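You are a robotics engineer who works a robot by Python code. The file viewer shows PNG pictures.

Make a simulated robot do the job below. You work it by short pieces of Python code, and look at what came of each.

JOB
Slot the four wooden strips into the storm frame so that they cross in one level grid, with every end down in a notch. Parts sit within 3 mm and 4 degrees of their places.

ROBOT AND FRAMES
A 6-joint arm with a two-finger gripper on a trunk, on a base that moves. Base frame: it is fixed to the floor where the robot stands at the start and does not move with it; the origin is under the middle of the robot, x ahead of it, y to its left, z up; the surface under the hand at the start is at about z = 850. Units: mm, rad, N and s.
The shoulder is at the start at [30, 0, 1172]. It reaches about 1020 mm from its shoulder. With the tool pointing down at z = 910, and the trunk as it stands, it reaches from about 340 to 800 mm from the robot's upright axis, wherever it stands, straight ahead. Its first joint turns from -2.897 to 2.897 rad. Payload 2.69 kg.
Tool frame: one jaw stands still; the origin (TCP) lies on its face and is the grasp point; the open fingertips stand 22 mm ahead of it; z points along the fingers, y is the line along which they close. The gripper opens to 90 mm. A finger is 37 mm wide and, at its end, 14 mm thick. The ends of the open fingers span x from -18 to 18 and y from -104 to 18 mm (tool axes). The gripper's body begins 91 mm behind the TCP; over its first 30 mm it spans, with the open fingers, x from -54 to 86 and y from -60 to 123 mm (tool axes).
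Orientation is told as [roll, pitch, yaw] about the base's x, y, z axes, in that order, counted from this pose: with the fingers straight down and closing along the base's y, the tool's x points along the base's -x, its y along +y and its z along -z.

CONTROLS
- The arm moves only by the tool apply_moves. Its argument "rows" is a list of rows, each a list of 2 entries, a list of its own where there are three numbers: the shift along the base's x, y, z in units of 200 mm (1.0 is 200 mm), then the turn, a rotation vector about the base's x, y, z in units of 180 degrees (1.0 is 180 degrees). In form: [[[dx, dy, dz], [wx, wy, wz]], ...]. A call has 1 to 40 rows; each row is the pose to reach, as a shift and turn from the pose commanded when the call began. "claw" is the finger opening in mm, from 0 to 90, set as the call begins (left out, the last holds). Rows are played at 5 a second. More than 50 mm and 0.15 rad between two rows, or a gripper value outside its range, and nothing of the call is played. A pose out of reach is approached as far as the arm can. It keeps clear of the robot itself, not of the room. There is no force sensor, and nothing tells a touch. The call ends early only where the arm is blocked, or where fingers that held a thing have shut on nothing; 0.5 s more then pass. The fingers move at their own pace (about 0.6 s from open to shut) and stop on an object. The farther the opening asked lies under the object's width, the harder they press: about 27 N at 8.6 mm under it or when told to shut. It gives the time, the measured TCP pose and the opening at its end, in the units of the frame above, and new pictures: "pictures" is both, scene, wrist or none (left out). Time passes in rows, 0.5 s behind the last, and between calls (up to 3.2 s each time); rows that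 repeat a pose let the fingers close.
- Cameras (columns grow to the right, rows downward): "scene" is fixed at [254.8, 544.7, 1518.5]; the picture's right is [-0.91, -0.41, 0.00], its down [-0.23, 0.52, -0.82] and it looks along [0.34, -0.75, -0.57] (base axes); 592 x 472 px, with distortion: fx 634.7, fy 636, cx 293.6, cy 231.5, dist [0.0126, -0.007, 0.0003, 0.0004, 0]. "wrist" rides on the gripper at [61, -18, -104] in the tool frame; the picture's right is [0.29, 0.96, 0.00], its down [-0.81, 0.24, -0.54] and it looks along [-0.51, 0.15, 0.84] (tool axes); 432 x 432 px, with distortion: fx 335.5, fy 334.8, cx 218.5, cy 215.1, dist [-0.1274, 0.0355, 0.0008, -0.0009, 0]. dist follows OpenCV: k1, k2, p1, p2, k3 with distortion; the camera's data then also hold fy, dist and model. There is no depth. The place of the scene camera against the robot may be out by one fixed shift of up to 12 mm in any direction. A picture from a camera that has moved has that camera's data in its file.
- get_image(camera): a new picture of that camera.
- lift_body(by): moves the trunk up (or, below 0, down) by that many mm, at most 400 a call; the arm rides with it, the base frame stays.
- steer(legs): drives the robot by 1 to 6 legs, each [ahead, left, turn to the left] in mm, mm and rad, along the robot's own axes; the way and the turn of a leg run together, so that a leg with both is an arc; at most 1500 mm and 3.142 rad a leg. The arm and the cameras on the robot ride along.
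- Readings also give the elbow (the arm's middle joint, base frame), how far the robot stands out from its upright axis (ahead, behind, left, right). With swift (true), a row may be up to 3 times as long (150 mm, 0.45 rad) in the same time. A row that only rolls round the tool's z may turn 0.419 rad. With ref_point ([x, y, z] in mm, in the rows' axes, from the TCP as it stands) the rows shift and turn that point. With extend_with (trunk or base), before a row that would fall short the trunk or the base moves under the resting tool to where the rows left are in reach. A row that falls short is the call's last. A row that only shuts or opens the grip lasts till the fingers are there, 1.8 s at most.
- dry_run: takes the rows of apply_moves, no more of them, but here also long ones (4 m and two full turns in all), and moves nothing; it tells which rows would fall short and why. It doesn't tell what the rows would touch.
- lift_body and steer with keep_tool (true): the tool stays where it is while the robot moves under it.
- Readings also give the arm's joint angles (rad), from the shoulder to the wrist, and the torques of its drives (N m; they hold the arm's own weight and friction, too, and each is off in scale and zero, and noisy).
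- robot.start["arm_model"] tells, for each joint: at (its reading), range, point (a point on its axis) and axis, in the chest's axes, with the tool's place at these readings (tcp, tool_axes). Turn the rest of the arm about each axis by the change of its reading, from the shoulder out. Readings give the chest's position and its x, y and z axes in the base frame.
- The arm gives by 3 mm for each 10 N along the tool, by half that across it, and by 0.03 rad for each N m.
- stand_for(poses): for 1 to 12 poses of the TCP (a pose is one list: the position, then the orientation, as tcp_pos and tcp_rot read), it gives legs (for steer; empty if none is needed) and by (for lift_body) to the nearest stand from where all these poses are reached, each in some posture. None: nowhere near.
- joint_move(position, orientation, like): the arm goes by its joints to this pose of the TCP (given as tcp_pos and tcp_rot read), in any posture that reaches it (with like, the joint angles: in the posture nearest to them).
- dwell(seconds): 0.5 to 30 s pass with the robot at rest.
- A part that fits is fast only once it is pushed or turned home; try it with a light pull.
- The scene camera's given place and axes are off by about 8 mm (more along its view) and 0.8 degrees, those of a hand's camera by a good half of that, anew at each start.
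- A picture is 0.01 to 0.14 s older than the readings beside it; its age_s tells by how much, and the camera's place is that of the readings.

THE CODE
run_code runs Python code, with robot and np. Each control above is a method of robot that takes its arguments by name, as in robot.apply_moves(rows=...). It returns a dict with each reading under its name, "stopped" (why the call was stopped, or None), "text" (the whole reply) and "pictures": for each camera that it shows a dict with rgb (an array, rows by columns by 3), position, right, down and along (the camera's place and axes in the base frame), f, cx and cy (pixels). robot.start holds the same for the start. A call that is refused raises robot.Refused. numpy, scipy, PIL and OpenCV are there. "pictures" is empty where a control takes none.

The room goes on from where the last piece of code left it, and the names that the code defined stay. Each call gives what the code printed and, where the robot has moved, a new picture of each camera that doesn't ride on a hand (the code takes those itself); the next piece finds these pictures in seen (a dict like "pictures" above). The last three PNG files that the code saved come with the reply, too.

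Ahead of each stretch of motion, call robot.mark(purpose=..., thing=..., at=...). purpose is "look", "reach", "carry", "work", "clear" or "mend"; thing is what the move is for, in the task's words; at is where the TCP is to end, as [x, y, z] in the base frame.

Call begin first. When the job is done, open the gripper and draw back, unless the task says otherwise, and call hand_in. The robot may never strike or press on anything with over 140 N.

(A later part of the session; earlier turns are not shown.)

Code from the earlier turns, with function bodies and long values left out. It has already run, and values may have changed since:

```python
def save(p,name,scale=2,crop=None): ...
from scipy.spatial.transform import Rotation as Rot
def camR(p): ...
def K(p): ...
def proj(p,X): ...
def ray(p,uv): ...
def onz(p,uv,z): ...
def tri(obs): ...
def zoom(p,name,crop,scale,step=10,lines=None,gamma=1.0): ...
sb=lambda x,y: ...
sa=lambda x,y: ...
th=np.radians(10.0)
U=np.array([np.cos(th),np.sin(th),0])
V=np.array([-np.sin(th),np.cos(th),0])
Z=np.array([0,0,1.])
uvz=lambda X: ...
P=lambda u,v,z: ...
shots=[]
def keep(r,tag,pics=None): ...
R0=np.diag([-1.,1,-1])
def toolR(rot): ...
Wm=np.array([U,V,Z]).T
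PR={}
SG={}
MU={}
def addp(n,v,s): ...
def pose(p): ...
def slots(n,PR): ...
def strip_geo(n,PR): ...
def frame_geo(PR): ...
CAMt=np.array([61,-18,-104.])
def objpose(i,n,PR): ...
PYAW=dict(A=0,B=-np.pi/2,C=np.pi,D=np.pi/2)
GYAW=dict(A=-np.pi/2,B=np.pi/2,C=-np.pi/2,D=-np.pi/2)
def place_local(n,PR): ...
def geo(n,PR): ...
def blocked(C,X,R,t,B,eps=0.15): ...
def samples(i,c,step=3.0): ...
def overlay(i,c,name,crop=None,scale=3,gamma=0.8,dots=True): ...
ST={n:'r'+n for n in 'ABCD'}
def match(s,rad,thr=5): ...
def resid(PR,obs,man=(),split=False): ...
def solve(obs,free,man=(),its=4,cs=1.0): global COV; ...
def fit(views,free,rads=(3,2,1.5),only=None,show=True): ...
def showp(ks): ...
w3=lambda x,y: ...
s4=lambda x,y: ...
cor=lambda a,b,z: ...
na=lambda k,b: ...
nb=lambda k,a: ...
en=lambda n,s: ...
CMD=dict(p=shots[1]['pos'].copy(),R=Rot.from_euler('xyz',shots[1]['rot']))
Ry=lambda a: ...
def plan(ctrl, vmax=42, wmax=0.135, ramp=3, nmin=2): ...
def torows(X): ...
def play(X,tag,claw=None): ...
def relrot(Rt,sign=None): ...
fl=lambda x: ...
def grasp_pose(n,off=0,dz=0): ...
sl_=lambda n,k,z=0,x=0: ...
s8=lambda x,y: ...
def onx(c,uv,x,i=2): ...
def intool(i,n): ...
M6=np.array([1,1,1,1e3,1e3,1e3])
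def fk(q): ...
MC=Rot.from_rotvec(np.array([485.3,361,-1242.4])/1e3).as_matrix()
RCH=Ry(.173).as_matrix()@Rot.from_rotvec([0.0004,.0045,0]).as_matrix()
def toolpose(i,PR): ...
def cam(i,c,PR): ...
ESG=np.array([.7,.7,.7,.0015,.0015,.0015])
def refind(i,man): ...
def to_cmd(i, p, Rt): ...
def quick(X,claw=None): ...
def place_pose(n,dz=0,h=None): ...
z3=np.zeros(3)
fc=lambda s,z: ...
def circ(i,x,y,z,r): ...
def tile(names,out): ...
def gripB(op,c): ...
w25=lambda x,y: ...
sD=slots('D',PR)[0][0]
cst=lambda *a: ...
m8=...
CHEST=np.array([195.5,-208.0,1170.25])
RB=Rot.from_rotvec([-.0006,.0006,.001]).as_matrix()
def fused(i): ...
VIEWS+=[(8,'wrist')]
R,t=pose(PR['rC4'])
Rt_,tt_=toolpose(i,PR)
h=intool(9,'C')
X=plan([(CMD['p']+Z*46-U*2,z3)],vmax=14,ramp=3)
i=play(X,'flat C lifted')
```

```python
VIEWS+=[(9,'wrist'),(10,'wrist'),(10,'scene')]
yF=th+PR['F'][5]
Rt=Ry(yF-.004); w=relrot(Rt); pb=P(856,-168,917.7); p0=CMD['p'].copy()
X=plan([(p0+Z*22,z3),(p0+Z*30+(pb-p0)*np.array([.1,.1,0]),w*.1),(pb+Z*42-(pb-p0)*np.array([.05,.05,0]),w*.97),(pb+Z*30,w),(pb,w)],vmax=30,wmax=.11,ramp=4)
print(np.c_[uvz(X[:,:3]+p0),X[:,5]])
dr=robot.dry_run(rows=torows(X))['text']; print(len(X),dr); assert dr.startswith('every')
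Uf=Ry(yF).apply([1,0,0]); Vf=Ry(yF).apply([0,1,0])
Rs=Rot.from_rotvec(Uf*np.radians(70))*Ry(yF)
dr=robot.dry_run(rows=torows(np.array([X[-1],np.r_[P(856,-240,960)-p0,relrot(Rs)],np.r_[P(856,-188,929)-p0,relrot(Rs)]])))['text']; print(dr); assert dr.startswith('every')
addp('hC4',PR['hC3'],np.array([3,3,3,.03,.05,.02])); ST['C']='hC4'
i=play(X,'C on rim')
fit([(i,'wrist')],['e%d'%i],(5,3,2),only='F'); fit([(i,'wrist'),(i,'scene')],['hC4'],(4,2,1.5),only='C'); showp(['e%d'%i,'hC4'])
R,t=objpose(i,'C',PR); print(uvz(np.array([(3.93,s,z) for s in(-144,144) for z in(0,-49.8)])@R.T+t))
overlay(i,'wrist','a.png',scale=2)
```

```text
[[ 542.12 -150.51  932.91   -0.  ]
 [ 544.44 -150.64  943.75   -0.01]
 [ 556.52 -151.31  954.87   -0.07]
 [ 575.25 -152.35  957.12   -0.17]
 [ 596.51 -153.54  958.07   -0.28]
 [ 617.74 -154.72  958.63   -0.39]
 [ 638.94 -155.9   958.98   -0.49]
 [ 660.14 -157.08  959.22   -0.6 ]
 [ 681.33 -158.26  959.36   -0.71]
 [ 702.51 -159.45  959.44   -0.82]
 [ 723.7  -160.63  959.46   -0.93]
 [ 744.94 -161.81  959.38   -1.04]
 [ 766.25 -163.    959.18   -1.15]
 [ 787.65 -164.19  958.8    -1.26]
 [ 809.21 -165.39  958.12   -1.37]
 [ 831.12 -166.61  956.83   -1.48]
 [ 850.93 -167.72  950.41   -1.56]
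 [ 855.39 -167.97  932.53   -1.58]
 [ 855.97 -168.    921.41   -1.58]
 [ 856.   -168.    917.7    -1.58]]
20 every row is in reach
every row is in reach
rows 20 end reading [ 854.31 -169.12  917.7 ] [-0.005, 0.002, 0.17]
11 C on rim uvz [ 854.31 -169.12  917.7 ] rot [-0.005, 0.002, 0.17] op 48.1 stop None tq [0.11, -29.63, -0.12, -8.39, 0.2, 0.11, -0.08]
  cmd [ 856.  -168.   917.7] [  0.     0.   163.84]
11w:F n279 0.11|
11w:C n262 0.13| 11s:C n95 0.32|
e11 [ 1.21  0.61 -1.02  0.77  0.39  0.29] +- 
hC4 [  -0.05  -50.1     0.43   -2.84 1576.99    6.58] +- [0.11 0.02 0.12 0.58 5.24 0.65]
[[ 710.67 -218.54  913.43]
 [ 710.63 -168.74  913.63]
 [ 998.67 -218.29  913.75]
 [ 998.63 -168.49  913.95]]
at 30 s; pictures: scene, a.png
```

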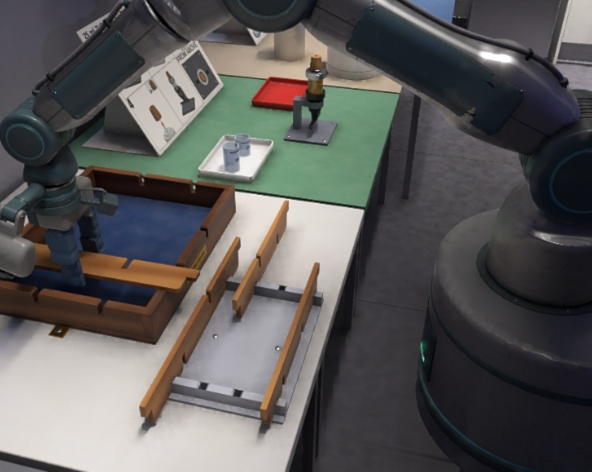

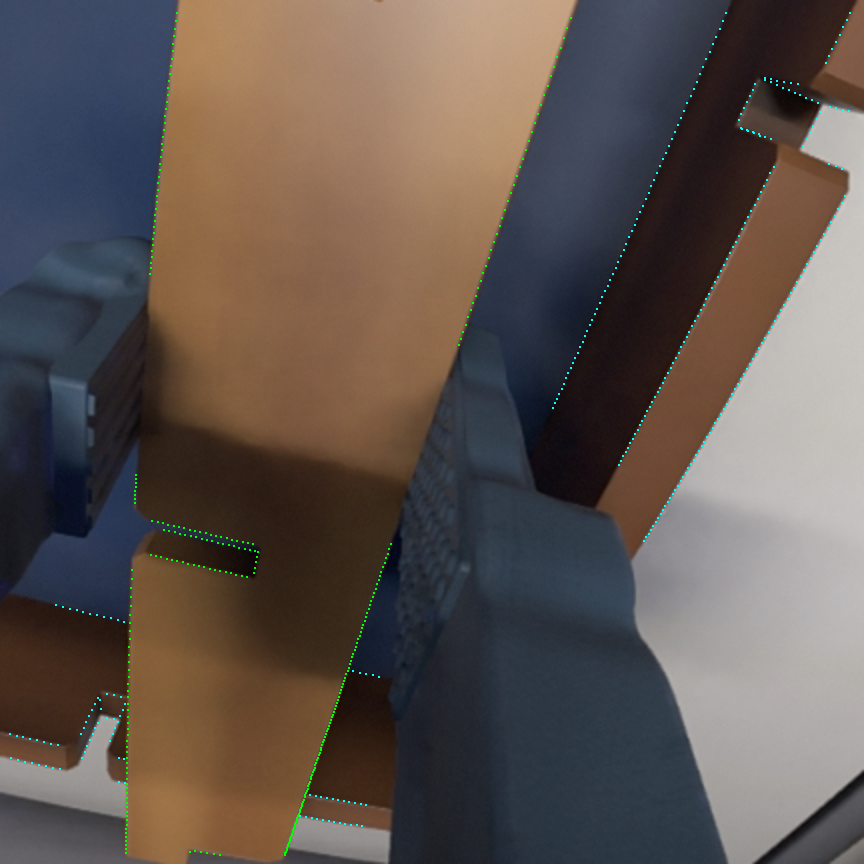

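```python
def hand2d(op):
    ky=-(op+10.5); kz=-90+np.sqrt(91.2**2-(ky+47)**2); hp=np.array([-47,-90.]); kp=np.array([ky,kz]); e=(kp-hp)/91.2; n=np.array([e[1],-e[0]])
    polys=[[(0,18),(14,18),(22,-38),(24,-90),(0,-90)],[hp+11*n,kp+11*n+8*e,kp+14*e,kp-12*n+8*e,hp-14*n],[(-68,-80),(45,-80),(50,-200),(-68,-200)],[(-70,-180),(70,-180),(70,-310),(-70,-310)]]
    return np.concatenate([np.linspace(p[k],p[(k+1)%len(p)],40) for p in polys for k in range(len(p))])
OB=[(-218.6,913.5,-168.5,921.6),(-486,800,-116,864.7),(-486,800,-472,913.6),(-130,800,-116,913.6),(-900,800,-580,930)]
def clear2d(p,Rc,op):
    h=hand2d(op); W=uvz(p+np.c_[np.zeros(len(h)),h]@(Rc.as_matrix()@R0).T)[:,1:]
    return [round(float(np.linalg.norm(np.maximum(np.maximum(np.array(o[:2])-W,W-np.array(o[2:])),0),axis=1).min()),1) for o in OB]
R,t=objpose(11,'C',PR); addp('rC5',np.r_[uvz(t)[0],Rot.from_matrix(Wm.T@R).as_rotvec()],np.array([2,2,.5,.01,.01,.01])); ST['C']='rC5'; VIEWS+=[(11,'wrist')]
p0=CMD['p'].copy(); Rc0=CMD['R']; rad=np.radians
X=plan([(p0+V*3+Z*1,z3),(p0+V*4+Z*34,z3),(P(856,-215,955),Uf*rad(42))],vmax=22,wmax=.12,ramp=3)
for x in X: print(uvz(p0+x[:3])[0],round(np.degrees(np.linalg.norm(x[3:]))),clear2d(p0+x[:3],Rot.from_rotvec(x[3:])*Rc0,62))
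print(clear2d(p0+x[:3],Rot.from_rotvec(x[3:])*Rc0,28))
assert min(min(clear2d(p0+x[:3],Rot.from_rotvec(x[3:])*Rc0,62)) for x in X)>1.2 and min(clear2d(p0+x[:3],Rot.from_rotvec(x[3:])*Rc0,28))>4
dr=robot.dry_run(rows=torows(X))['text']; assert dr.startswith('every')
robot.mark(purpose='mend',thing='fallen long wooden strip',at=fl(P(855,-190,930.7)))
quick(np.zeros((1,6)),claw=62)
i=play(X,'swing')
fit([(i,'wrist')],['e%d'%i],(5,3,2),only='F'); fit([(i,'wrist'),(i,'scene')],['rC5'],(4,2,1.5),only='C'); showp(['e%d'%i,'rC5']); print(shots[i]['q'])
overlay(i,'wrist','a.png',scale=2)
```

```text
[ 856.   -166.22  920.26] 0 [2.3, 37.6, 219.6, 20.4, 327.5]
[ 856.   -164.76  929.79] 0 [3.7, 47.1, 221.5, 20.3, 329.0]
[ 856.   -167.61  942.77] 3 [3.6, 60.1, 219.6, 25.7, 326.4]
[ 856.   -174.81  947.53] 9 [8.1, 60.3, 213.1, 33.6, 320.2]
[ 856.   -182.08  950.15] 15 [11.1, 55.3, 207.4, 40.8, 315.0]
[ 856.   -189.38  951.9 ] 21 [13.5, 49.7, 202.3, 47.9, 304.8]
[ 856.   -196.69  953.16] 27 [15.5, 44.1, 194.8, 54.9, 283.6]
[ 856.   -204.01  954.07] 33 [17.4, 38.6, 178.9, 62.0, 258.6]
[ 856.   -210.11  954.64] 38 [18.9, 34.3, 163.7, 68.0, 236.8]
[ 856.   -213.78  954.92] 41 [19.7, 31.8, 154.0, 71.6, 222.8]
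[ 856. -215.  955.] 42 [20.0, 31.0, 150.7, 72.9, 218.0]
[13.2, 49.7, 150.7, 72.9, 218.0]
rows 11 end reading [ 855.25 -214.47  955.  ] [0.733, 0.002, 0.165]
12 swing uvz [ 855.25 -214.47  955.  ] rot [0.733, 0.002, 0.165] op 62.6 stop None tq [-0.5, -31.41, -0.31, -7.89, 1.02, 0.61, -0.08]
  cmd [ 856. -215.  955.] [733.03   2.68 164.87]
12w:F n221 0.16|
12w:C n372 0.12| 12s:C n175 0.14|
e12 [ 1.44  1.5   0.92  0.41 -0.27 -0.91] +- 
rC5 [  854.43  -218.67   917.88  1212.54  1207.81 -1213.92] +- [0.05 0.05 0.07 1.17 1.14 0.7 ]
[0.195, 1.037, 0.0, 1.229, 0.791, 1.182, -0.618]
at 35 s; pictures: scene, a.png
```

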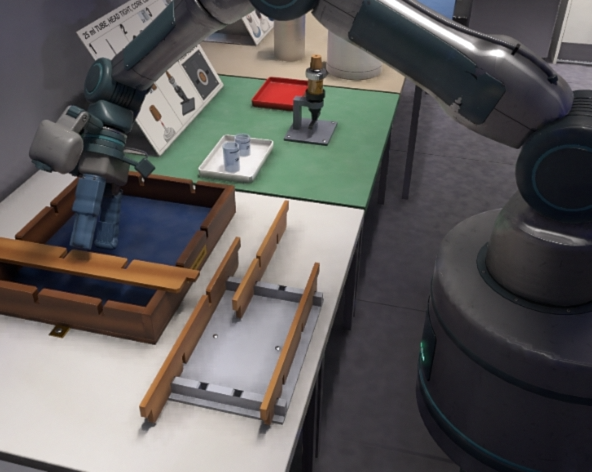

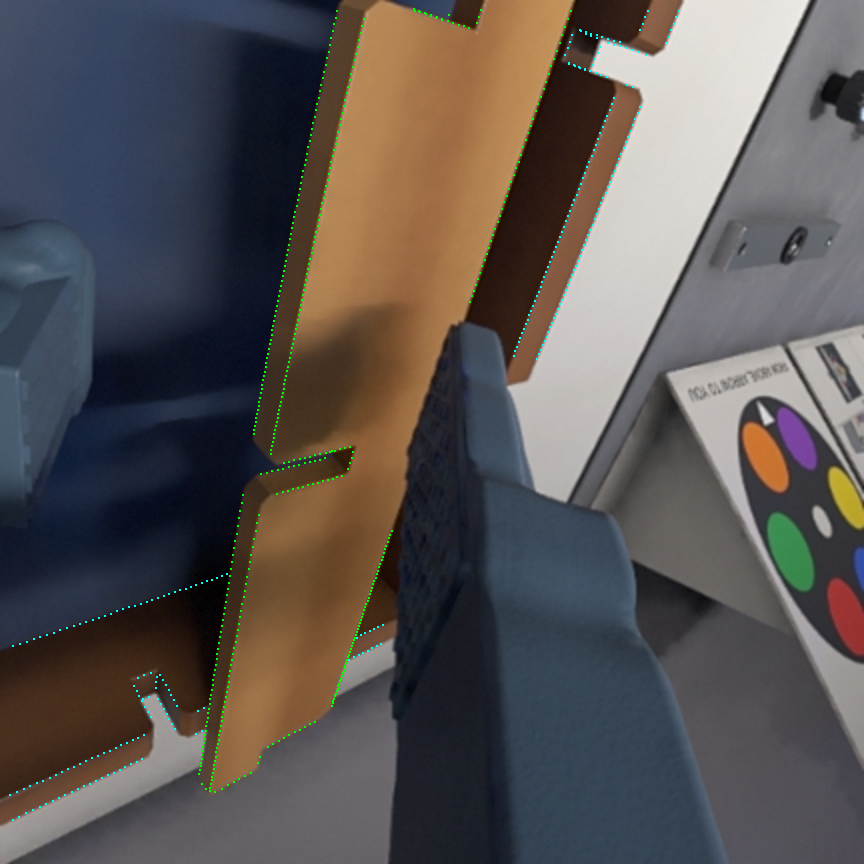

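```python
VIEWS+=[(12,'wrist'),(12,'scene')]
pg=P(854.5,-190.3,931.0); pc,w=to_cmd(12,pg,Rs); print(uvz(pc),w)
p0=CMD['p'].copy(); Rc0=CMD['R']; off=pg-pc
X=plan([(P(854.5,-222,936)-off,w*.8),(pc-V*14+Z*1,w),(pc,w)],vmax=16,wmax=.11,ramp=3)
cl=[clear2d(p0+x[:3]+off,Rot.from_rotvec(x[3:])*Rc0,28) for x in X]
for x,c in zip(X,cl): print(uvz(p0+x[:3])[0],round(np.degrees(np.linalg.norm(x[3:]))),c)
assert np.min(cl)>2.5
dr=robot.dry_run(rows=torows(X))['text']; assert dr.startswith('every')
i=play(X,'side at C',claw=28)
fit([(i,'wrist')],['e%d'%i],(5,3,2),only='FC'); showp(['e%d'%i]); print(intool(i,'C')*M6,uvz(toolpose(i,PR)[1]))
overlay(i,'wrist','a.png',scale=2)
```

```text
[[ 855.34 -193.76  929.32]] [0.48 0.08 0.  ]
[ 855.97 -215.44  954.12] 1 [9.8, 50.0, 151.1, 70.9, 217.0]
[ 855.89 -216.7   951.48] 4 [8.9, 45.9, 140.5, 71.0, 202.3]
[ 855.75 -218.56  947.11] 9 [7.6, 39.4, 120.4, 71.2, 176.3]
[ 855.59 -220.19  941.89] 14 [6.5, 32.0, 96.6, 71.4, 142.9]
[ 855.44 -220.58  936.74] 20 [4.9, 25.2, 71.6, 70.7, 108.0]
[ 855.34 -215.34  932.04] 26 [5.3, 19.3, 47.9, 65.4, 79.4]
[ 855.34 -203.39  930.2 ] 28 [4.0, 17.1, 42.0, 53.9, 78.8]
[ 855.34 -196.17  929.5 ] 28 [3.4, 16.4, 42.3, 46.9, 83.3]
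[ 855.34 -193.76  929.32] 28 [3.2, 16.2, 42.8, 44.6, 85.2]
rows 9 end reading [ 855.32 -192.75  930.8 ] [1.224, 0.006, 0.171]
13 side at C uvz [ 855.32 -192.75  930.8 ] rot [1.224, 0.006, 0.171] op 28.3 stop None tq [-0.11, -31.98, -0.25, -7.7, 1.2, 1.09, -0.01]
  cmd [ 855.34 -193.76  929.32] [1221.29    1.54  167.41]
13w:F n197 0.65| 13w:C n185 0.76|
e13 [  0.29   2.41  -0.56   8.42 -14.92   3.75] +- [0.09 0.23 0.06 0.74 0.49 1.32]
[  0.61 -21.12 -22.95   4.43 342.51 -13.57] [[ 854.86 -189.96  930.07]]
at 37 s; pictures: scene, a.png
```

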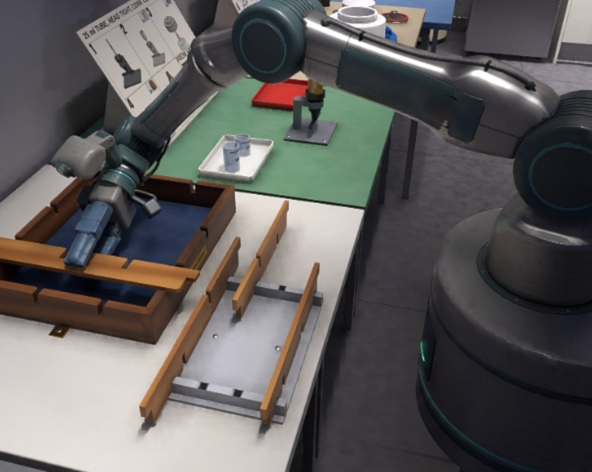

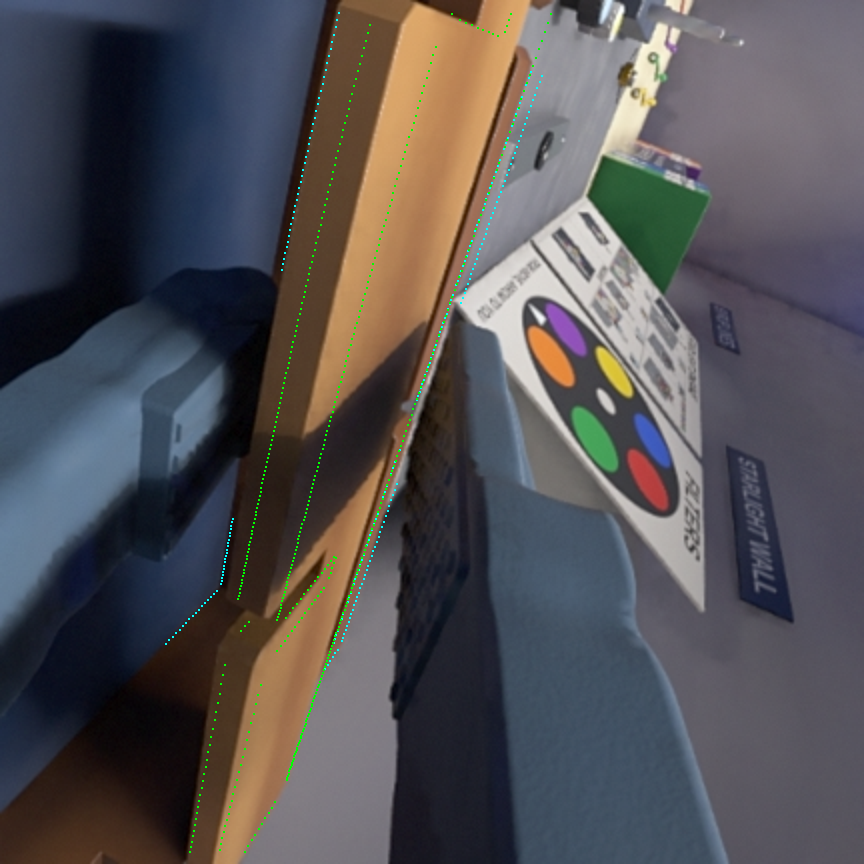

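```python
w2=lambda x,y:np.array([x/2-.5,y/2-.5])
sC=slots('C',PR)
m13=[(13,'wrist','C',cst(-3.9,sC[0][0]+6.9,0),w2(402,21)),(13,'wrist','C',cst(3.9,sC[0][0]+6.9,0),w2(341,3)),(13,'wrist','C',cst(-3.9,sC[0][0]+4.7,-24.9),w2(476,24)),(13,'wrist','C',cst(-3.9,sC[1][0]-6.9,0),w2(263,618)),(13,'wrist','C',cst(3.9,sC[1][0]-6.9,0),w2(227,603)),(13,'wrist','C',cst(-3.9,sC[1][0]-4.7,-24.9),w2(326,549)),(13,'wrist','C',cst(3.9,sC[1][0]+6.9,0),w2(219,649))]
PR['e13'][:]=0; SG['e13']=ESG*np.array([10,10,10,2,2,2]); solve([],['e13'],m13,its=8,cs=100); fit([(13,'wrist')],['e13'],(3,2,1.5)); showp(['e13']); print(intool(13,'C')*M6,uvz(toolpose(13,PR)[1]))
SG['e13']=ESG; VIEWS+=[(13,'wrist')]
import time; t_=time.time()
free=[k for k in PR if k not in('hC2','rB3','e7')]; wz0=PR['wc'].copy(); fit(VIEWS,free,(1.5,),show=False); showp(['F','Fd','Fn','Sd','wc','rA','rD','rB4','rC5']+['e%d'%j for j in range(14) if j!=7]); print(time.time()-t_)
print(intool(13,'C')*M6,uvz(toolpose(13,PR)[1]))
overlay(13,'wrist','a.png',scale=2)
```

```text
13w:F n230 0.32| 13w:C n406 0.19|
e13 [ 0.68  3.02  2.14  1.74  0.78 -0.39] +- [0.05 0.11 0.04 0.44 0.5  1.35]
[  0.76 -23.94 -22.46   3.22 346.41   3.58] [[ 855.35 -189.43  932.77]]
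F [ 854.19 -300.72  913.08    0.     -0.43   -7.09] +- [0.42 0.38 0.27 0.71 0.66 1.09]
Fd [150.33 184.53  13.88  58.67   9.07  20.42   9.63] +- [0.21 0.25 0.04 0.12 0.08 0.1  0.11]
Fn [-70.62  34.94 -36.71  69.1 ] +- [0.19 0.18 0.11 0.12]
Sd [183.78 149.76   7.79  49.62  19.62  13.94   9.23] +- [0.27 0.27 0.02 0.08 0.1  0.12 0.05]
wc [ 2.28  1.6   2.51  2.31 -0.42 -1.44] +- [0.24 0.18 0.36 0.6  0.79 0.95]
rA [ 647.97 -149.61  909.11    1.31   -5.04   -6.89] +- [0.22 0.23 0.24 0.93 0.93 1.14]
rD [ 504.38 -148.27  909.11   -0.1    -1.92   -7.54] +- [0.25 0.29 0.26 1.05 0.76 1.08]
rB4 [ 599.8  -325.75  908.09   29.74   -2.46   -8.06] +- [0.35 0.4  0.57 3.97 3.3  1.88]
rC5 [  853.69  -218.75   917.36  1214.42  1208.85 -1212.77] +- [0.39 0.35 0.26 1.32 1.24 1.33]
e0 [-0.26  0.17  0.07 -0.29 -0.09 -0.39] +- [0.32 0.38 0.35 0.86 0.74 0.55]
e1 [-0.37  0.57  0.02  1.01  1.71 -0.28] +- [0.34 0.43 0.36 1.01 0.84 0.59]
e2 [-0.26 -0.18 -0.15  0.1  -0.78 -0.57] +- [0.28 0.33 0.21 1.01 0.8  0.58]
e3 [ 0.27 -0.35 -0.41  0.35  1.48 -0.16] +- [0.28 0.32 0.23 0.97 0.78 0.54]
e4 [ 0.39 -0.35  0.25 -0.18  0.61 -0.29] +- [0.28 0.32 0.23 1.01 0.86 0.69]
e5 [-0.05  0.08  0.33 -1.86 -0.07 -1.36] +- [0.27 0.32 0.22 0.95 0.79 0.56]
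e6 [ 0.22 -0.95 -0.34  0.06 -1.52 -0.56] +- [0.32 0.36 0.29 1.38 1.16 0.88]
e8 [-1.08 -0.58  0.68  0.35  0.68  0.82] +- [0.3  0.34 0.22 1.11 1.03 0.74]
e9 [ 0.18 -0.22  0.15 -0.06 -0.84  0.78] +- [0.3  0.33 0.24 1.23 1.24 0.95]
e10 [ 0.11 -0.03  0.59  0.55  0.06  0.23] +- [0.3  0.33 0.22 1.08 0.94 0.63]
e11 [ 0.36 -0.3  -0.63  0.12  1.09  0.93] +- [0.34 0.31 0.29 1.04 1.17 0.81]
e12 [ 0.59  0.48  0.69 -0.27 -0.68 -0.81] +- [0.33 0.32 0.24 0.93 0.87 0.91]
e13 [-0.1   1.64  1.65  0.65  0.41  0.23] +- [0.33 0.37 0.26 0.95 0.93 1.13]
2.941924810409546
[  0.52 -23.6  -21.34   4.09 349.57   3.73] [[ 854.34 -190.65  932.28]]
at 37 s; pictures: a.png
```

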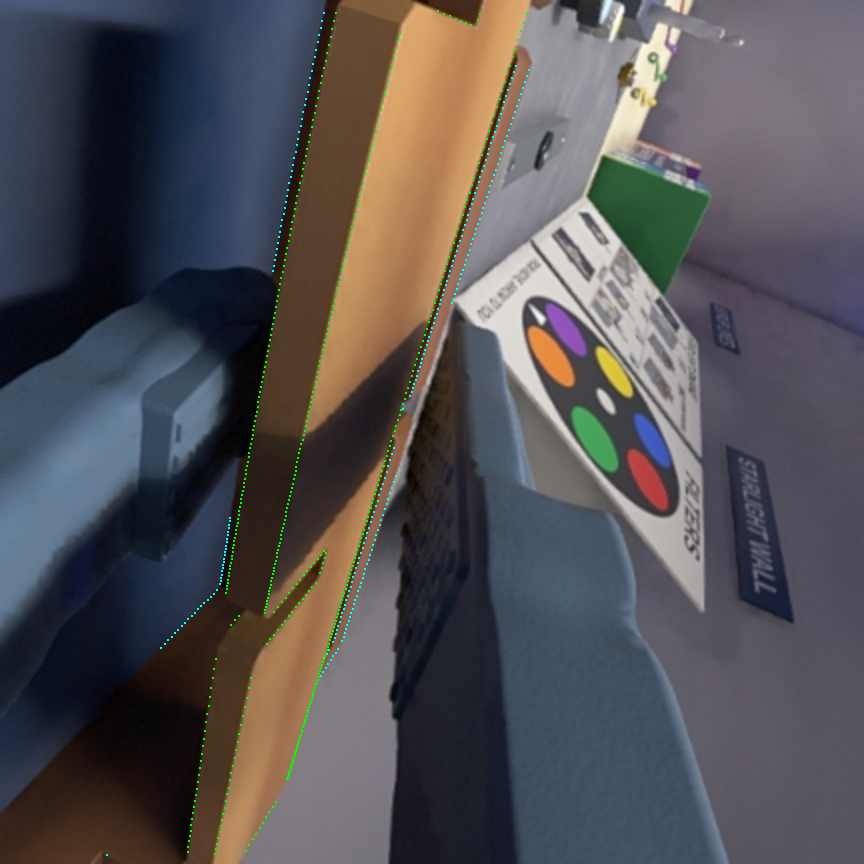

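```python
addp('hC5',[0.5,-4,-23,0,0,0],np.array([3,2,4,.03,.05,.02])); ST['C']='hC5'
i=play(np.zeros((4,6)),'side grip C',claw=0)
overlay(i,'wrist','a.png',scale=2.5)
```

```text
rows 4 end reading [ 854.07 -193.55  928.9 ] [1.223, 0.006, 0.173]
14 side grip C uvz [ 854.07 -193.55  928.9 ] rot [1.223, 0.006, 0.173] op 7.8 stop None tq [0.24, -32.94, -0.35, -7.6, 1.33, 1.3, -0.03]
  cmd [ 855.34 -193.76  929.32] [1221.29    1.54  167.41]
at 38 s; pictures: scene, a.png
```

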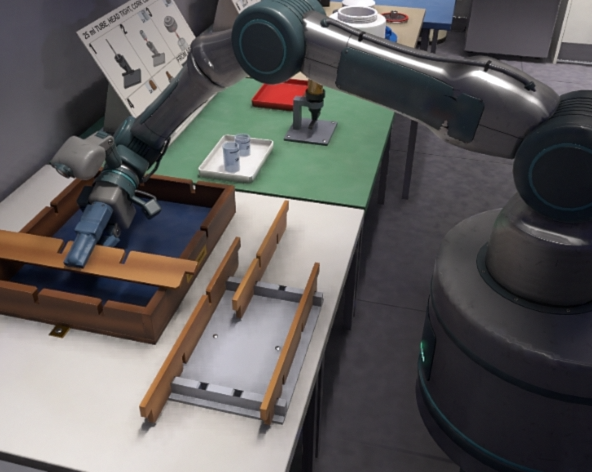

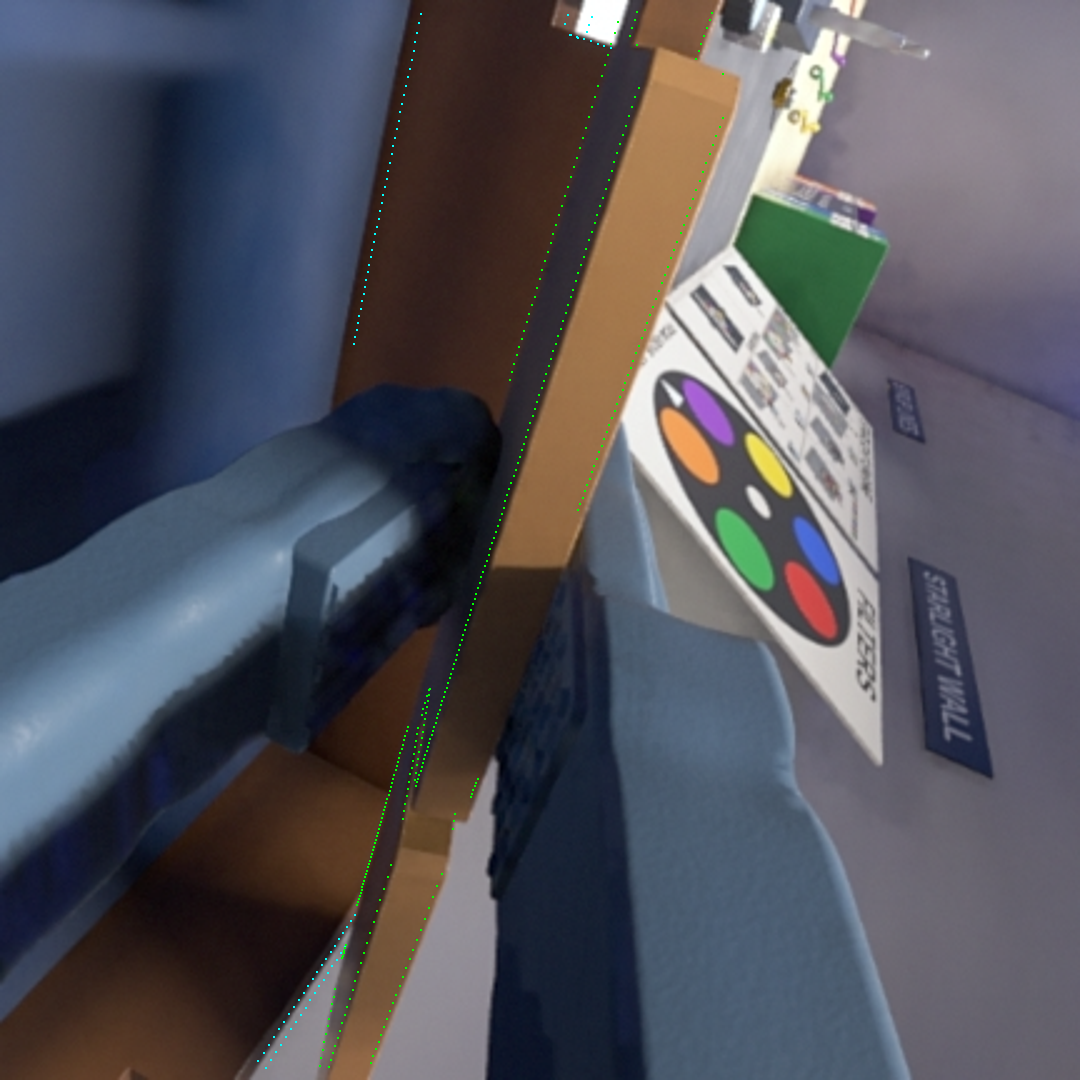

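```python
PR['e14']=PR['e13']+np.r_[fused(13)[1]-fused(14)[1],0,0,0]
PR['hC5'][1]=-3.4
fit([(14,'wrist'),(14,'scene')],['hC5','e14'],(4,3,2,1.5)); showp(['hC5','e14'])
p0=CMD['p'].copy(); w=relrot(Ry(yF))
X=plan([(p0+Z*14-V*3,w*.08),(P(850,-260,958),w)],vmax=20,wmax=.11,ramp=4)
def lowest(p,Rc,n):
    h=PR[ST[n]]; R=Rc.as_matrix()@R0; Ro=R@R0@Ry(-GYAW[n]).as_matrix()@Rot.from_rotvec(h[3:]).as_matrix(); return (strip_geo(n,PR)[0].reshape(-1,3)@Ro.T+p+R@h[:3])[:,2].min()
print([round(lowest(p0+x[:3],Rot.from_rotvec(x[3:])*CMD['R'],'C'),1) for x in X])
dr=robot.dry_run(rows=torows(X))['text']; assert dr.startswith('every')
robot.mark(purpose='carry',thing='long wooden strip with both slots up',at=fl(place_pose('C')[0]))
addp('hC6',PR['hC5'],np.array([3,2,4,.03,.05,.02])); ST['C']='hC6'
i=play(X,'C upright')
fit([(i,'wrist')],['e%d'%i],(5,3,2),only='F'); fit([(i,'wrist'),(i,'scene')],['hC6'],(4,2,1.5),only='C'); showp(['e%d'%i,'hC6'])
overlay(i,'wrist','a.png',scale=2)
```

```text
14w:F n86 0.13| 14w:C n315 0.19| 14s:F n341 0.11| 14s:A n179 0.05| 14s:B n116 0.10| 14s:D n151 0.07| 14s:C n150 0.12|
hC5 [  0.59  -3.67 -25.29   6.1   -2.21  -1.24] +- [0.14 0.04 0.25 1.76 1.39 0.41]
e14 [ 0.41  0.95  2.13  1.43  2.52 -0.55] +- [0.13 0.25 0.11 1.34 0.72 1.35]
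[np.float64(914.9), np.float64(916.9), np.float64(918.6), np.float64(920.0), np.float64(921.1), np.float64(922.0), np.float64(922.9), np.float64(923.8), np.float64(924.8), np.float64(926.0), np.float64(927.4), np.float64(928.9), np.float64(930.5), np.float64(931.7), np.float64(932.4), np.float64(932.7)]
rows 16 end reading [ 849.02 -261.3   958.  ] [0.004, 0.004, 0.164]
15 C upright uvz [ 849.02 -261.3   958.  ] rot [0.004, 0.004, 0.164] op 7.8 stop None tq [0.2, -29.93, -0.27, -9.06, 0.11, 0.07, -0.03]
  cmd [ 850. -260.  958.] [  0.     0.   167.84]
15w:F n153 0.07|
15w:C n324 0.10| 15s:C n117 0.16|
e15 [-0.06 -0.44 -1.08 -0.46  0.29  0.1 ] +- 
hC6 [  0.66  -3.95 -26.91   3.84   1.27  -0.99] +- [0.13 0.03 0.15 1.48 0.89 0.32]
at 42 s; pictures: scene, a.png
```

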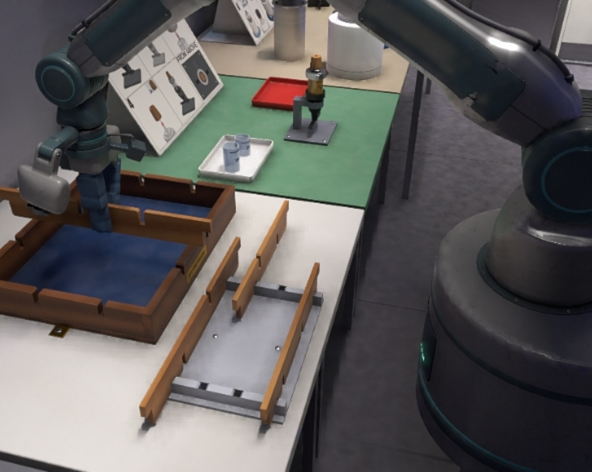

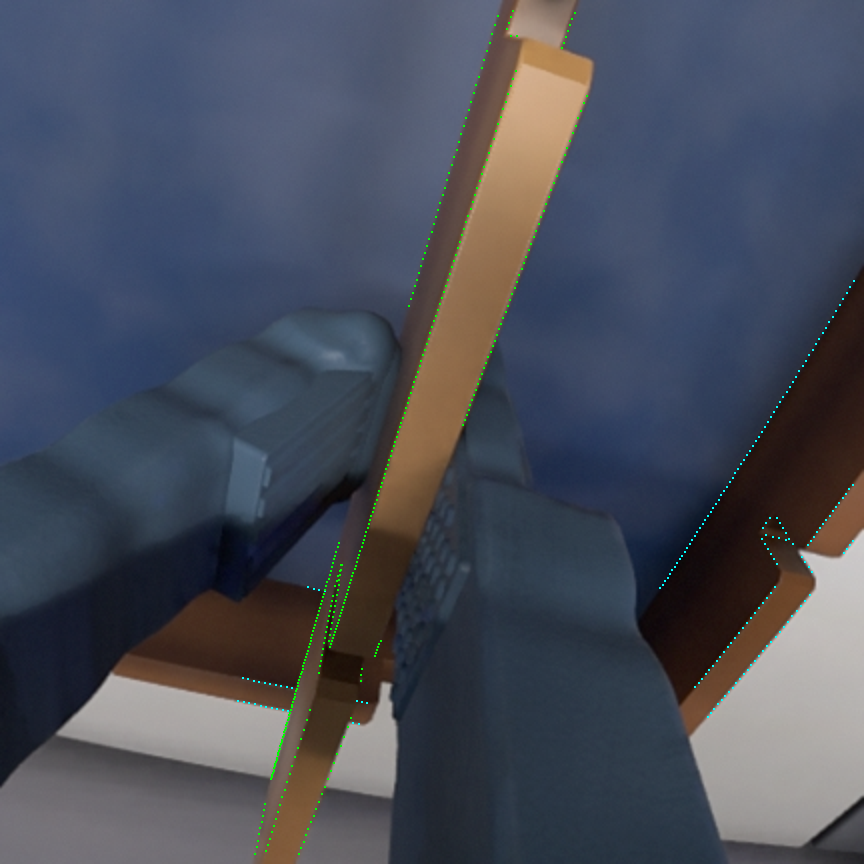

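```python
VIEWS+=[(15,'wrist'),(15,'scene')]
def err(i,n):
    # strip against its place, frame axes: centre offset, rotation, and the two ends
    R,t=pose(PR['F']); Ro,to=objpose(i,n,PR); Rp=R@Ry(PYAW[n]).as_matrix(); tp=t+R@place_local(n,PR); L=PR['Sd'][0 if n in 'AC' else 1]-7
    e=[(Ro@np.array([0,s*L,-20])+to-Rp@np.array([0,s*L,-20])-tp)@R for s in(-1,1)]
    print(n,'centre',(to-tp)@R,'rot mrad',Rot.from_matrix(Ro@Rp.T).as_rotvec()@R*1e3,'ends',*e)
def held_step(X,n,tag,claw=None,sg=(1,.5,1,.01,.01,.005),pics=True):
    k='h%s_%d'%(n,len(shots)); addp(k,PR[ST[n]],np.array(sg)); ST[n]=k
    i=play(X,tag,claw); e='e%d'%i
    if shots[i]['r']['stopped']:
        R,t=toolpose(i,PR); CMD['p']=t.copy(); CMD['R']=Rot.from_matrix(R@R0)
    fit([(i,'wrist')],[e],(4,2.5),only='FABCD'.replace(n,''),show=False); fit([(i,'wrist'),(i,'scene')],[k,e],(3,2,1.5)); showp([e,k]); err(i,n)
    if pics: overlay(i,'wrist','a.png',scale=2.5); overlay(i,'scene','b.png',(0,120,300,360),4)
    return i
p,Rt=place_pose('C',54); w=relrot(Rt); print(uvz(p),w)
X=plan([(p+Z*18,w),(p,w)],vmax=20,wmax=.11,ramp=4)
dr=robot.dry_run(rows=torows(X))['text']; assert dr.startswith('every')
i=held_step(X,'C','C over notches')
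```

```text
[[ 787.5  -300.8   940.13]] [ 0.    0.   -1.57]
rows 19 end reading [ 786.48 -300.43  940.1 ] [-0.003, 0.007, -1.398]
16 C over notches uvz [ 786.48 -300.43  940.1 ] rot [-0.003, 0.007, -1.398] op 7.8 stop None tq [0.01, -28.15, -0.27, -7.8, -0.06, 0.07, 0.02]
  cmd [ 787.5  -300.8   940.13] [   -0.84     3.84 -1402.36]
16w:F n249 0.13| 16w:C n327 0.13| 16s:F n387 0.11| 16s:A n179 0.05| 16s:B n116 0.10| 16s:D n150 0.08| 16s:C n92 0.18|
e16 [ 0.63 -1.28 -0.67 -1.72  0.56 -0.76] +- [0.08 0.24 0.11 0.9  0.58 0.66]
hC_16 [  0.84  -3.95 -26.76   4.2    1.29  -0.93] +- [0.14 0.03 0.2  2.45 0.97 0.41]
C centre [-0.95  0.36 54.05] rot mrad [0.06 2.53 4.54] ends [-1.8   0.36 54.06] [-0.2   0.37 54.04]
at 46 s; pictures: scene, a.png, b.png
```

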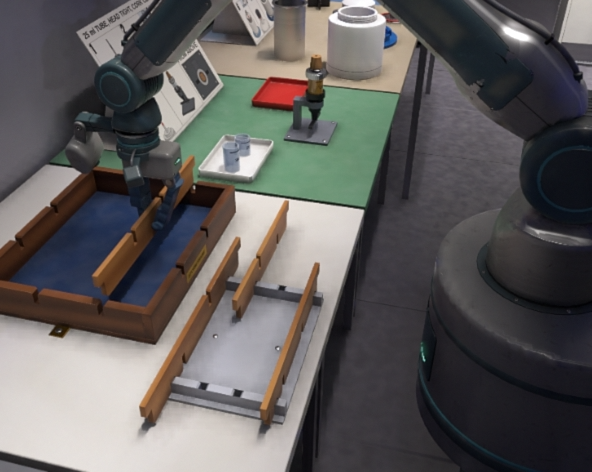

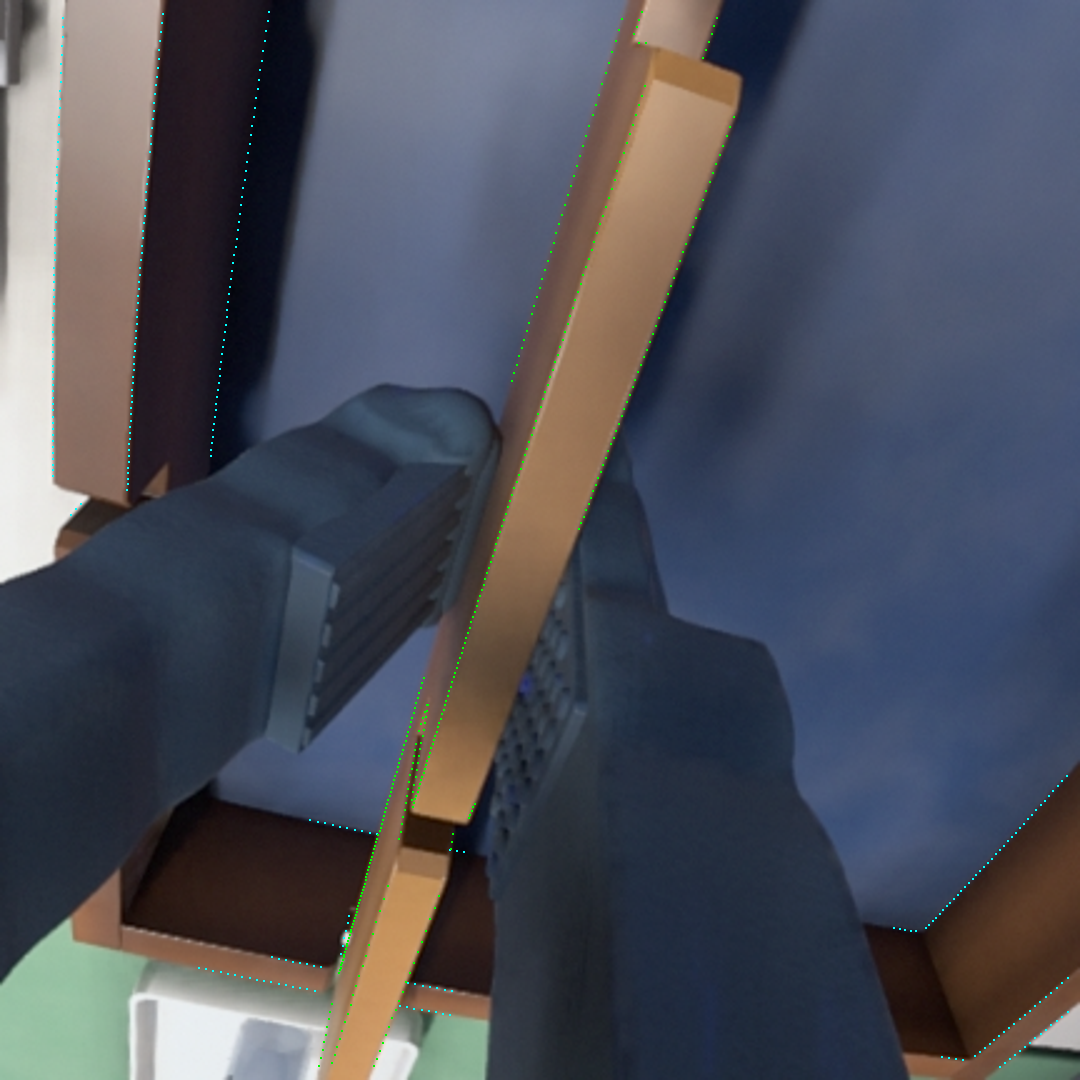

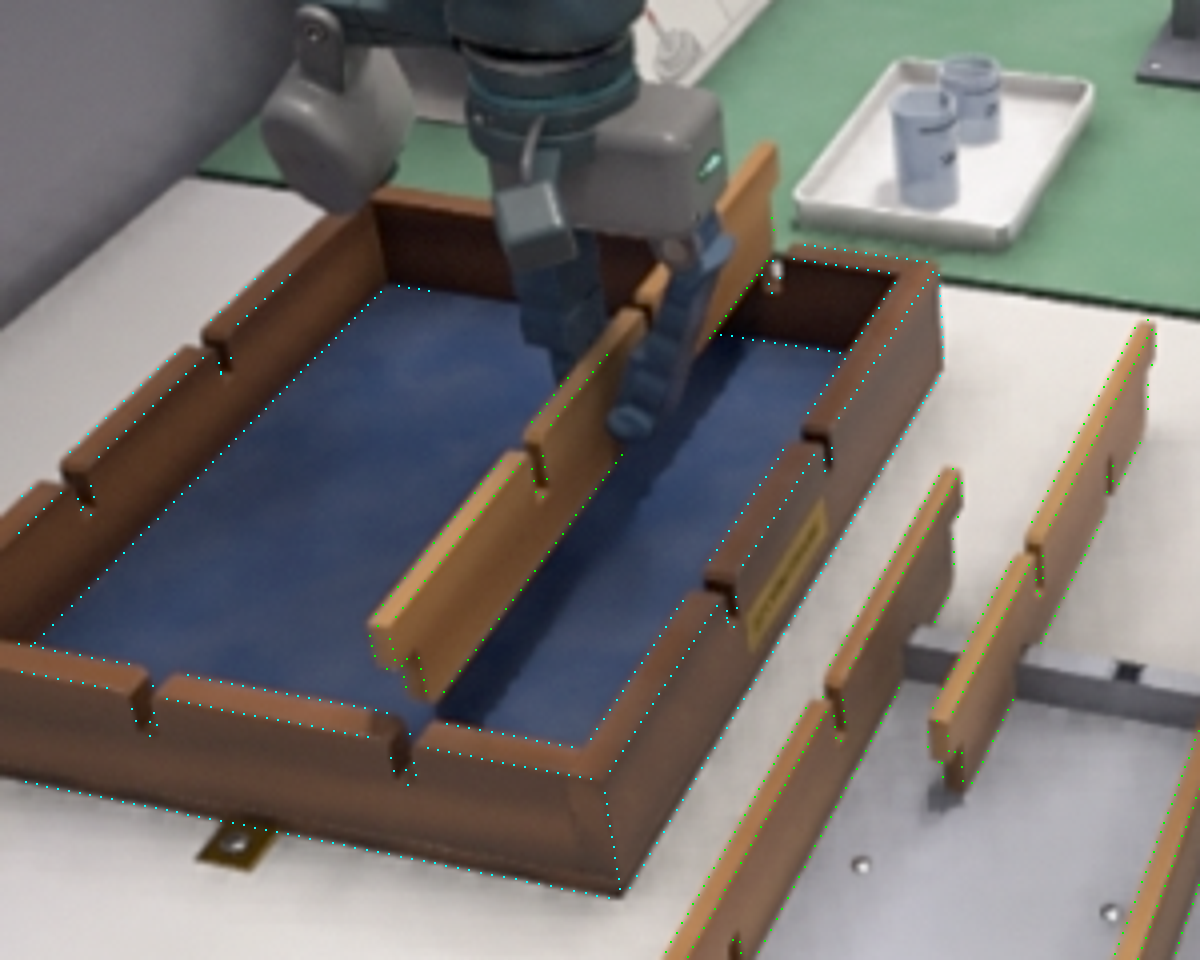

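```python
def nudge(d,w=(0,0,0),vmax=12,ramp=2): return plan([(CMD['p']+Wm@np.array(d,float),Wm@np.array(w,float)/1e3)],vmax=vmax,ramp=ramp)
i=held_step(nudge((.9,-.3,-31),(0,-1,-2.5)),'C','C tabs above')
```

```text
rows 5 end reading [ 787.74 -300.76  909.8 ] [-0.004, 0.005, -1.405]
17 C tabs above uvz [ 787.74 -300.76  909.8 ] rot [-0.004, 0.005, -1.405] op 7.8 stop None tq [-0.3, -28.28, -0.18, -7.94, 0.15, 0.05, 0.02]
  cmd [ 788.4  -301.1   909.13] [    0.16     3.85 -1404.86]
17w:F n105 0.08| 17w:C n328 0.11| 17s:F n358 0.10| 17s:A n178 0.05| 17s:B n116 0.09| 17s:D n151 0.08| 17s:C n88 0.18|
e17 [ 1.13 -1.15 -0.94 -1.78  0.   -1.24] +- [0.09 0.29 0.11 0.94 0.63 0.77]
hC_17 [  0.82  -3.98 -26.92   2.81   1.42  -2.94] +- [0.16 0.03 0.2  2.55 0.94 0.4 ]
C centre [-0.22  0.25 23.77] rot mrad [ 0.86  3.3  -5.2 ] ends [ 0.63  0.27 23.92] [-1.21  0.27 23.62]
at 48 s; pictures: scene, a.png, b.png
```

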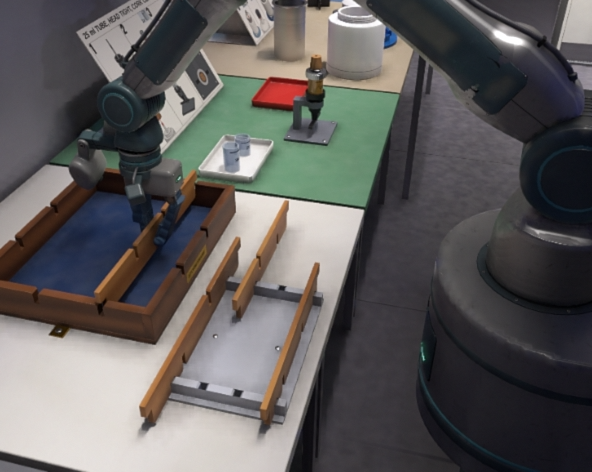

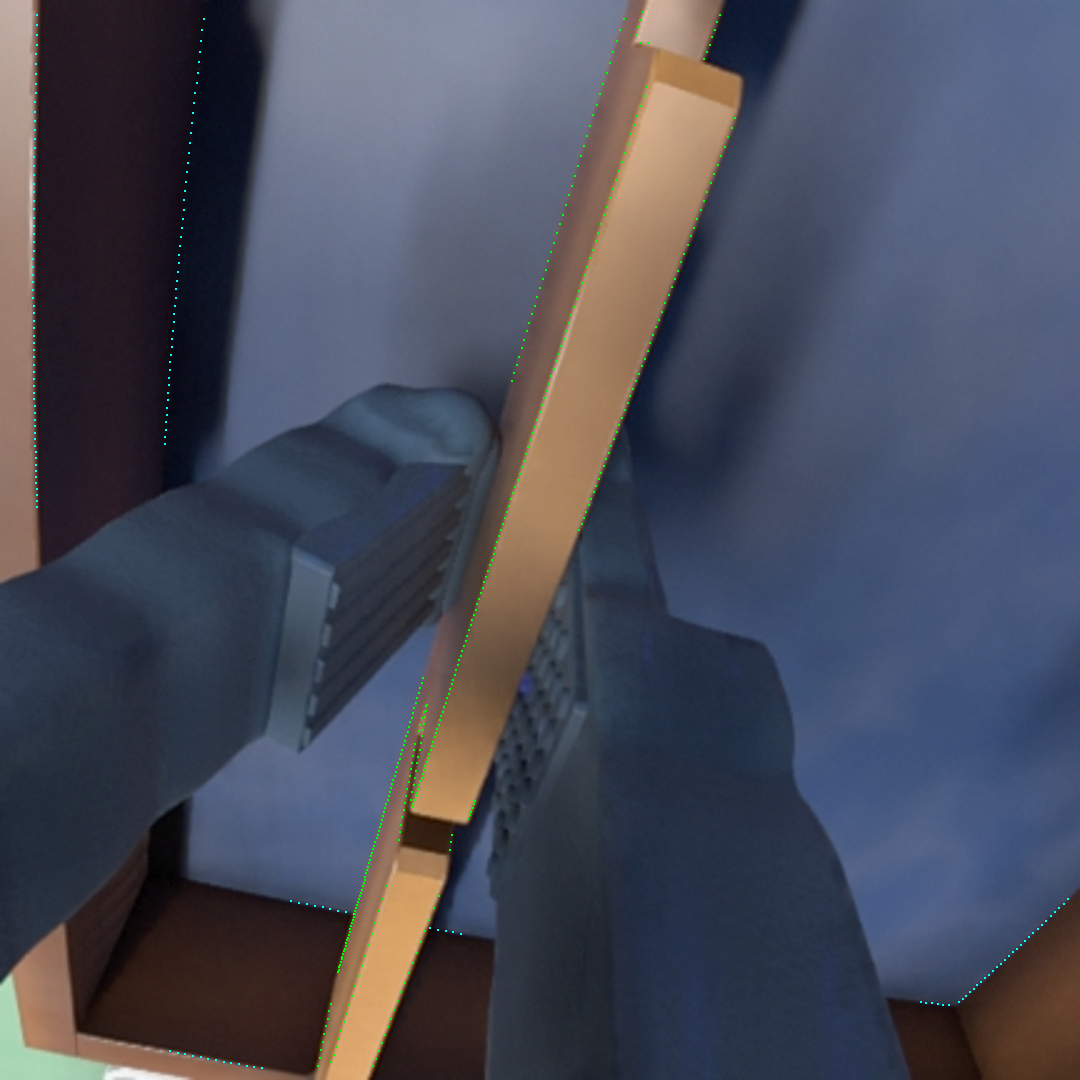

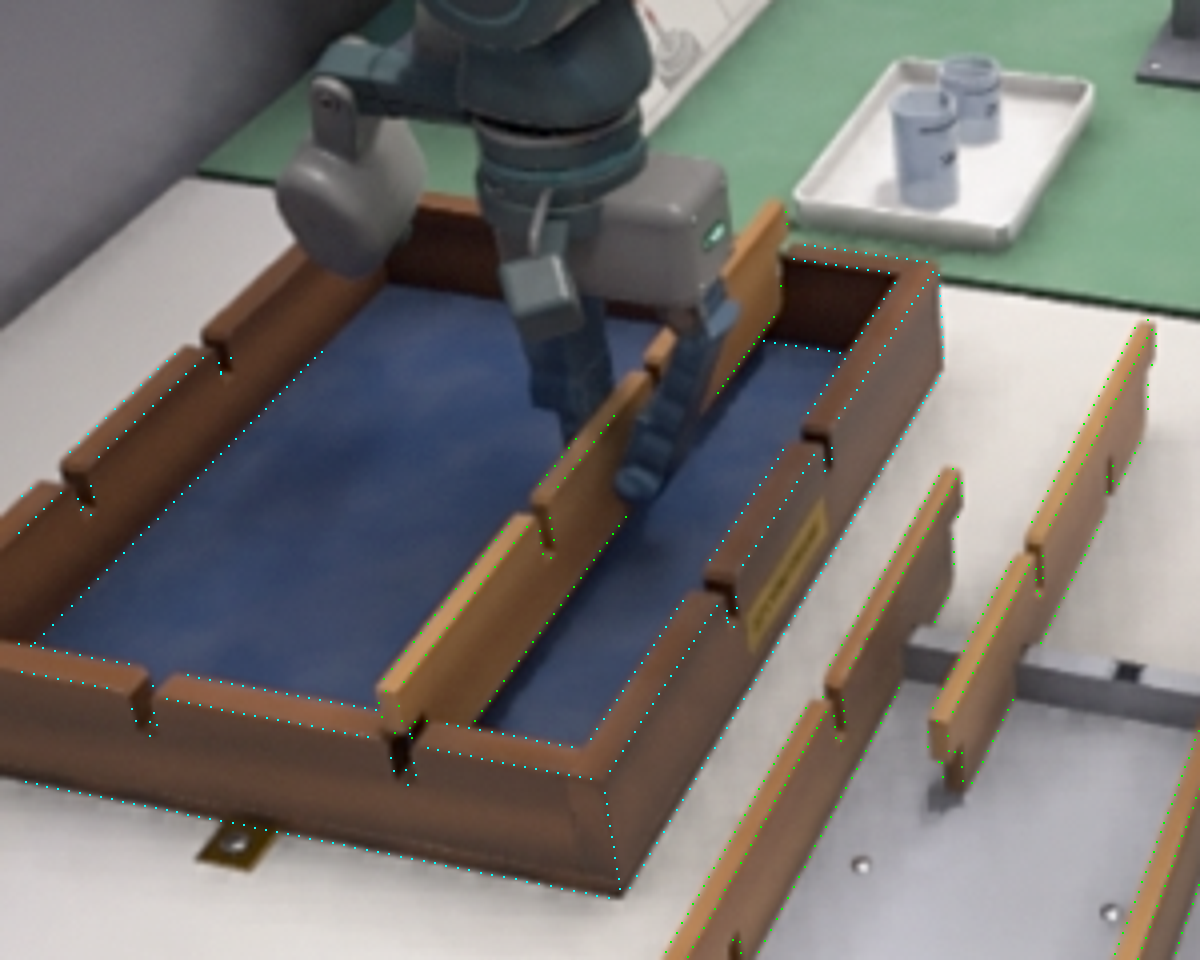

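```python
i=held_step(nudge((.25,-.1,-23.9),(0,0,2),vmax=8),'C','C home')
```

```text
rows 5 end reading [ 787.98 -301.71  885.8 ] [-0.004, 0.002, -1.403]
18 C home uvz [ 787.98 -301.71  885.8 ] rot [-0.004, 0.002, -1.403] op 7.8 stop None tq [1.22, -26.56, -0.27, -6.87, 0.2, -0.02, -0.11]
  cmd [ 788.65 -301.2   885.23] [    0.16     3.85 -1402.86]
18w:F n37 0.06| 18w:C n329 0.09| 18s:F n343 0.10| 18s:A n178 0.05| 18s:B n116 0.09| 18s:D n150 0.08| 18s:C n78 0.16|
e18 [ 0.13 -0.35 -0.31 -0.22  0.36 -0.93] +- [0.29 0.38 0.26 1.14 0.84 1.04]
hC_18 [  0.88  -4.01 -27.14   4.26   2.06  -0.45] +- [0.19 0.03 0.21 2.74 0.98 0.42]
C centre [-0.71  0.46  0.89] rot mrad [-2.92  2.54 -1.02] ends [-0.58  0.4   0.37] [-0.94  0.4   1.4 ]
at 49 s; pictures: scene, a.png, b.png
```

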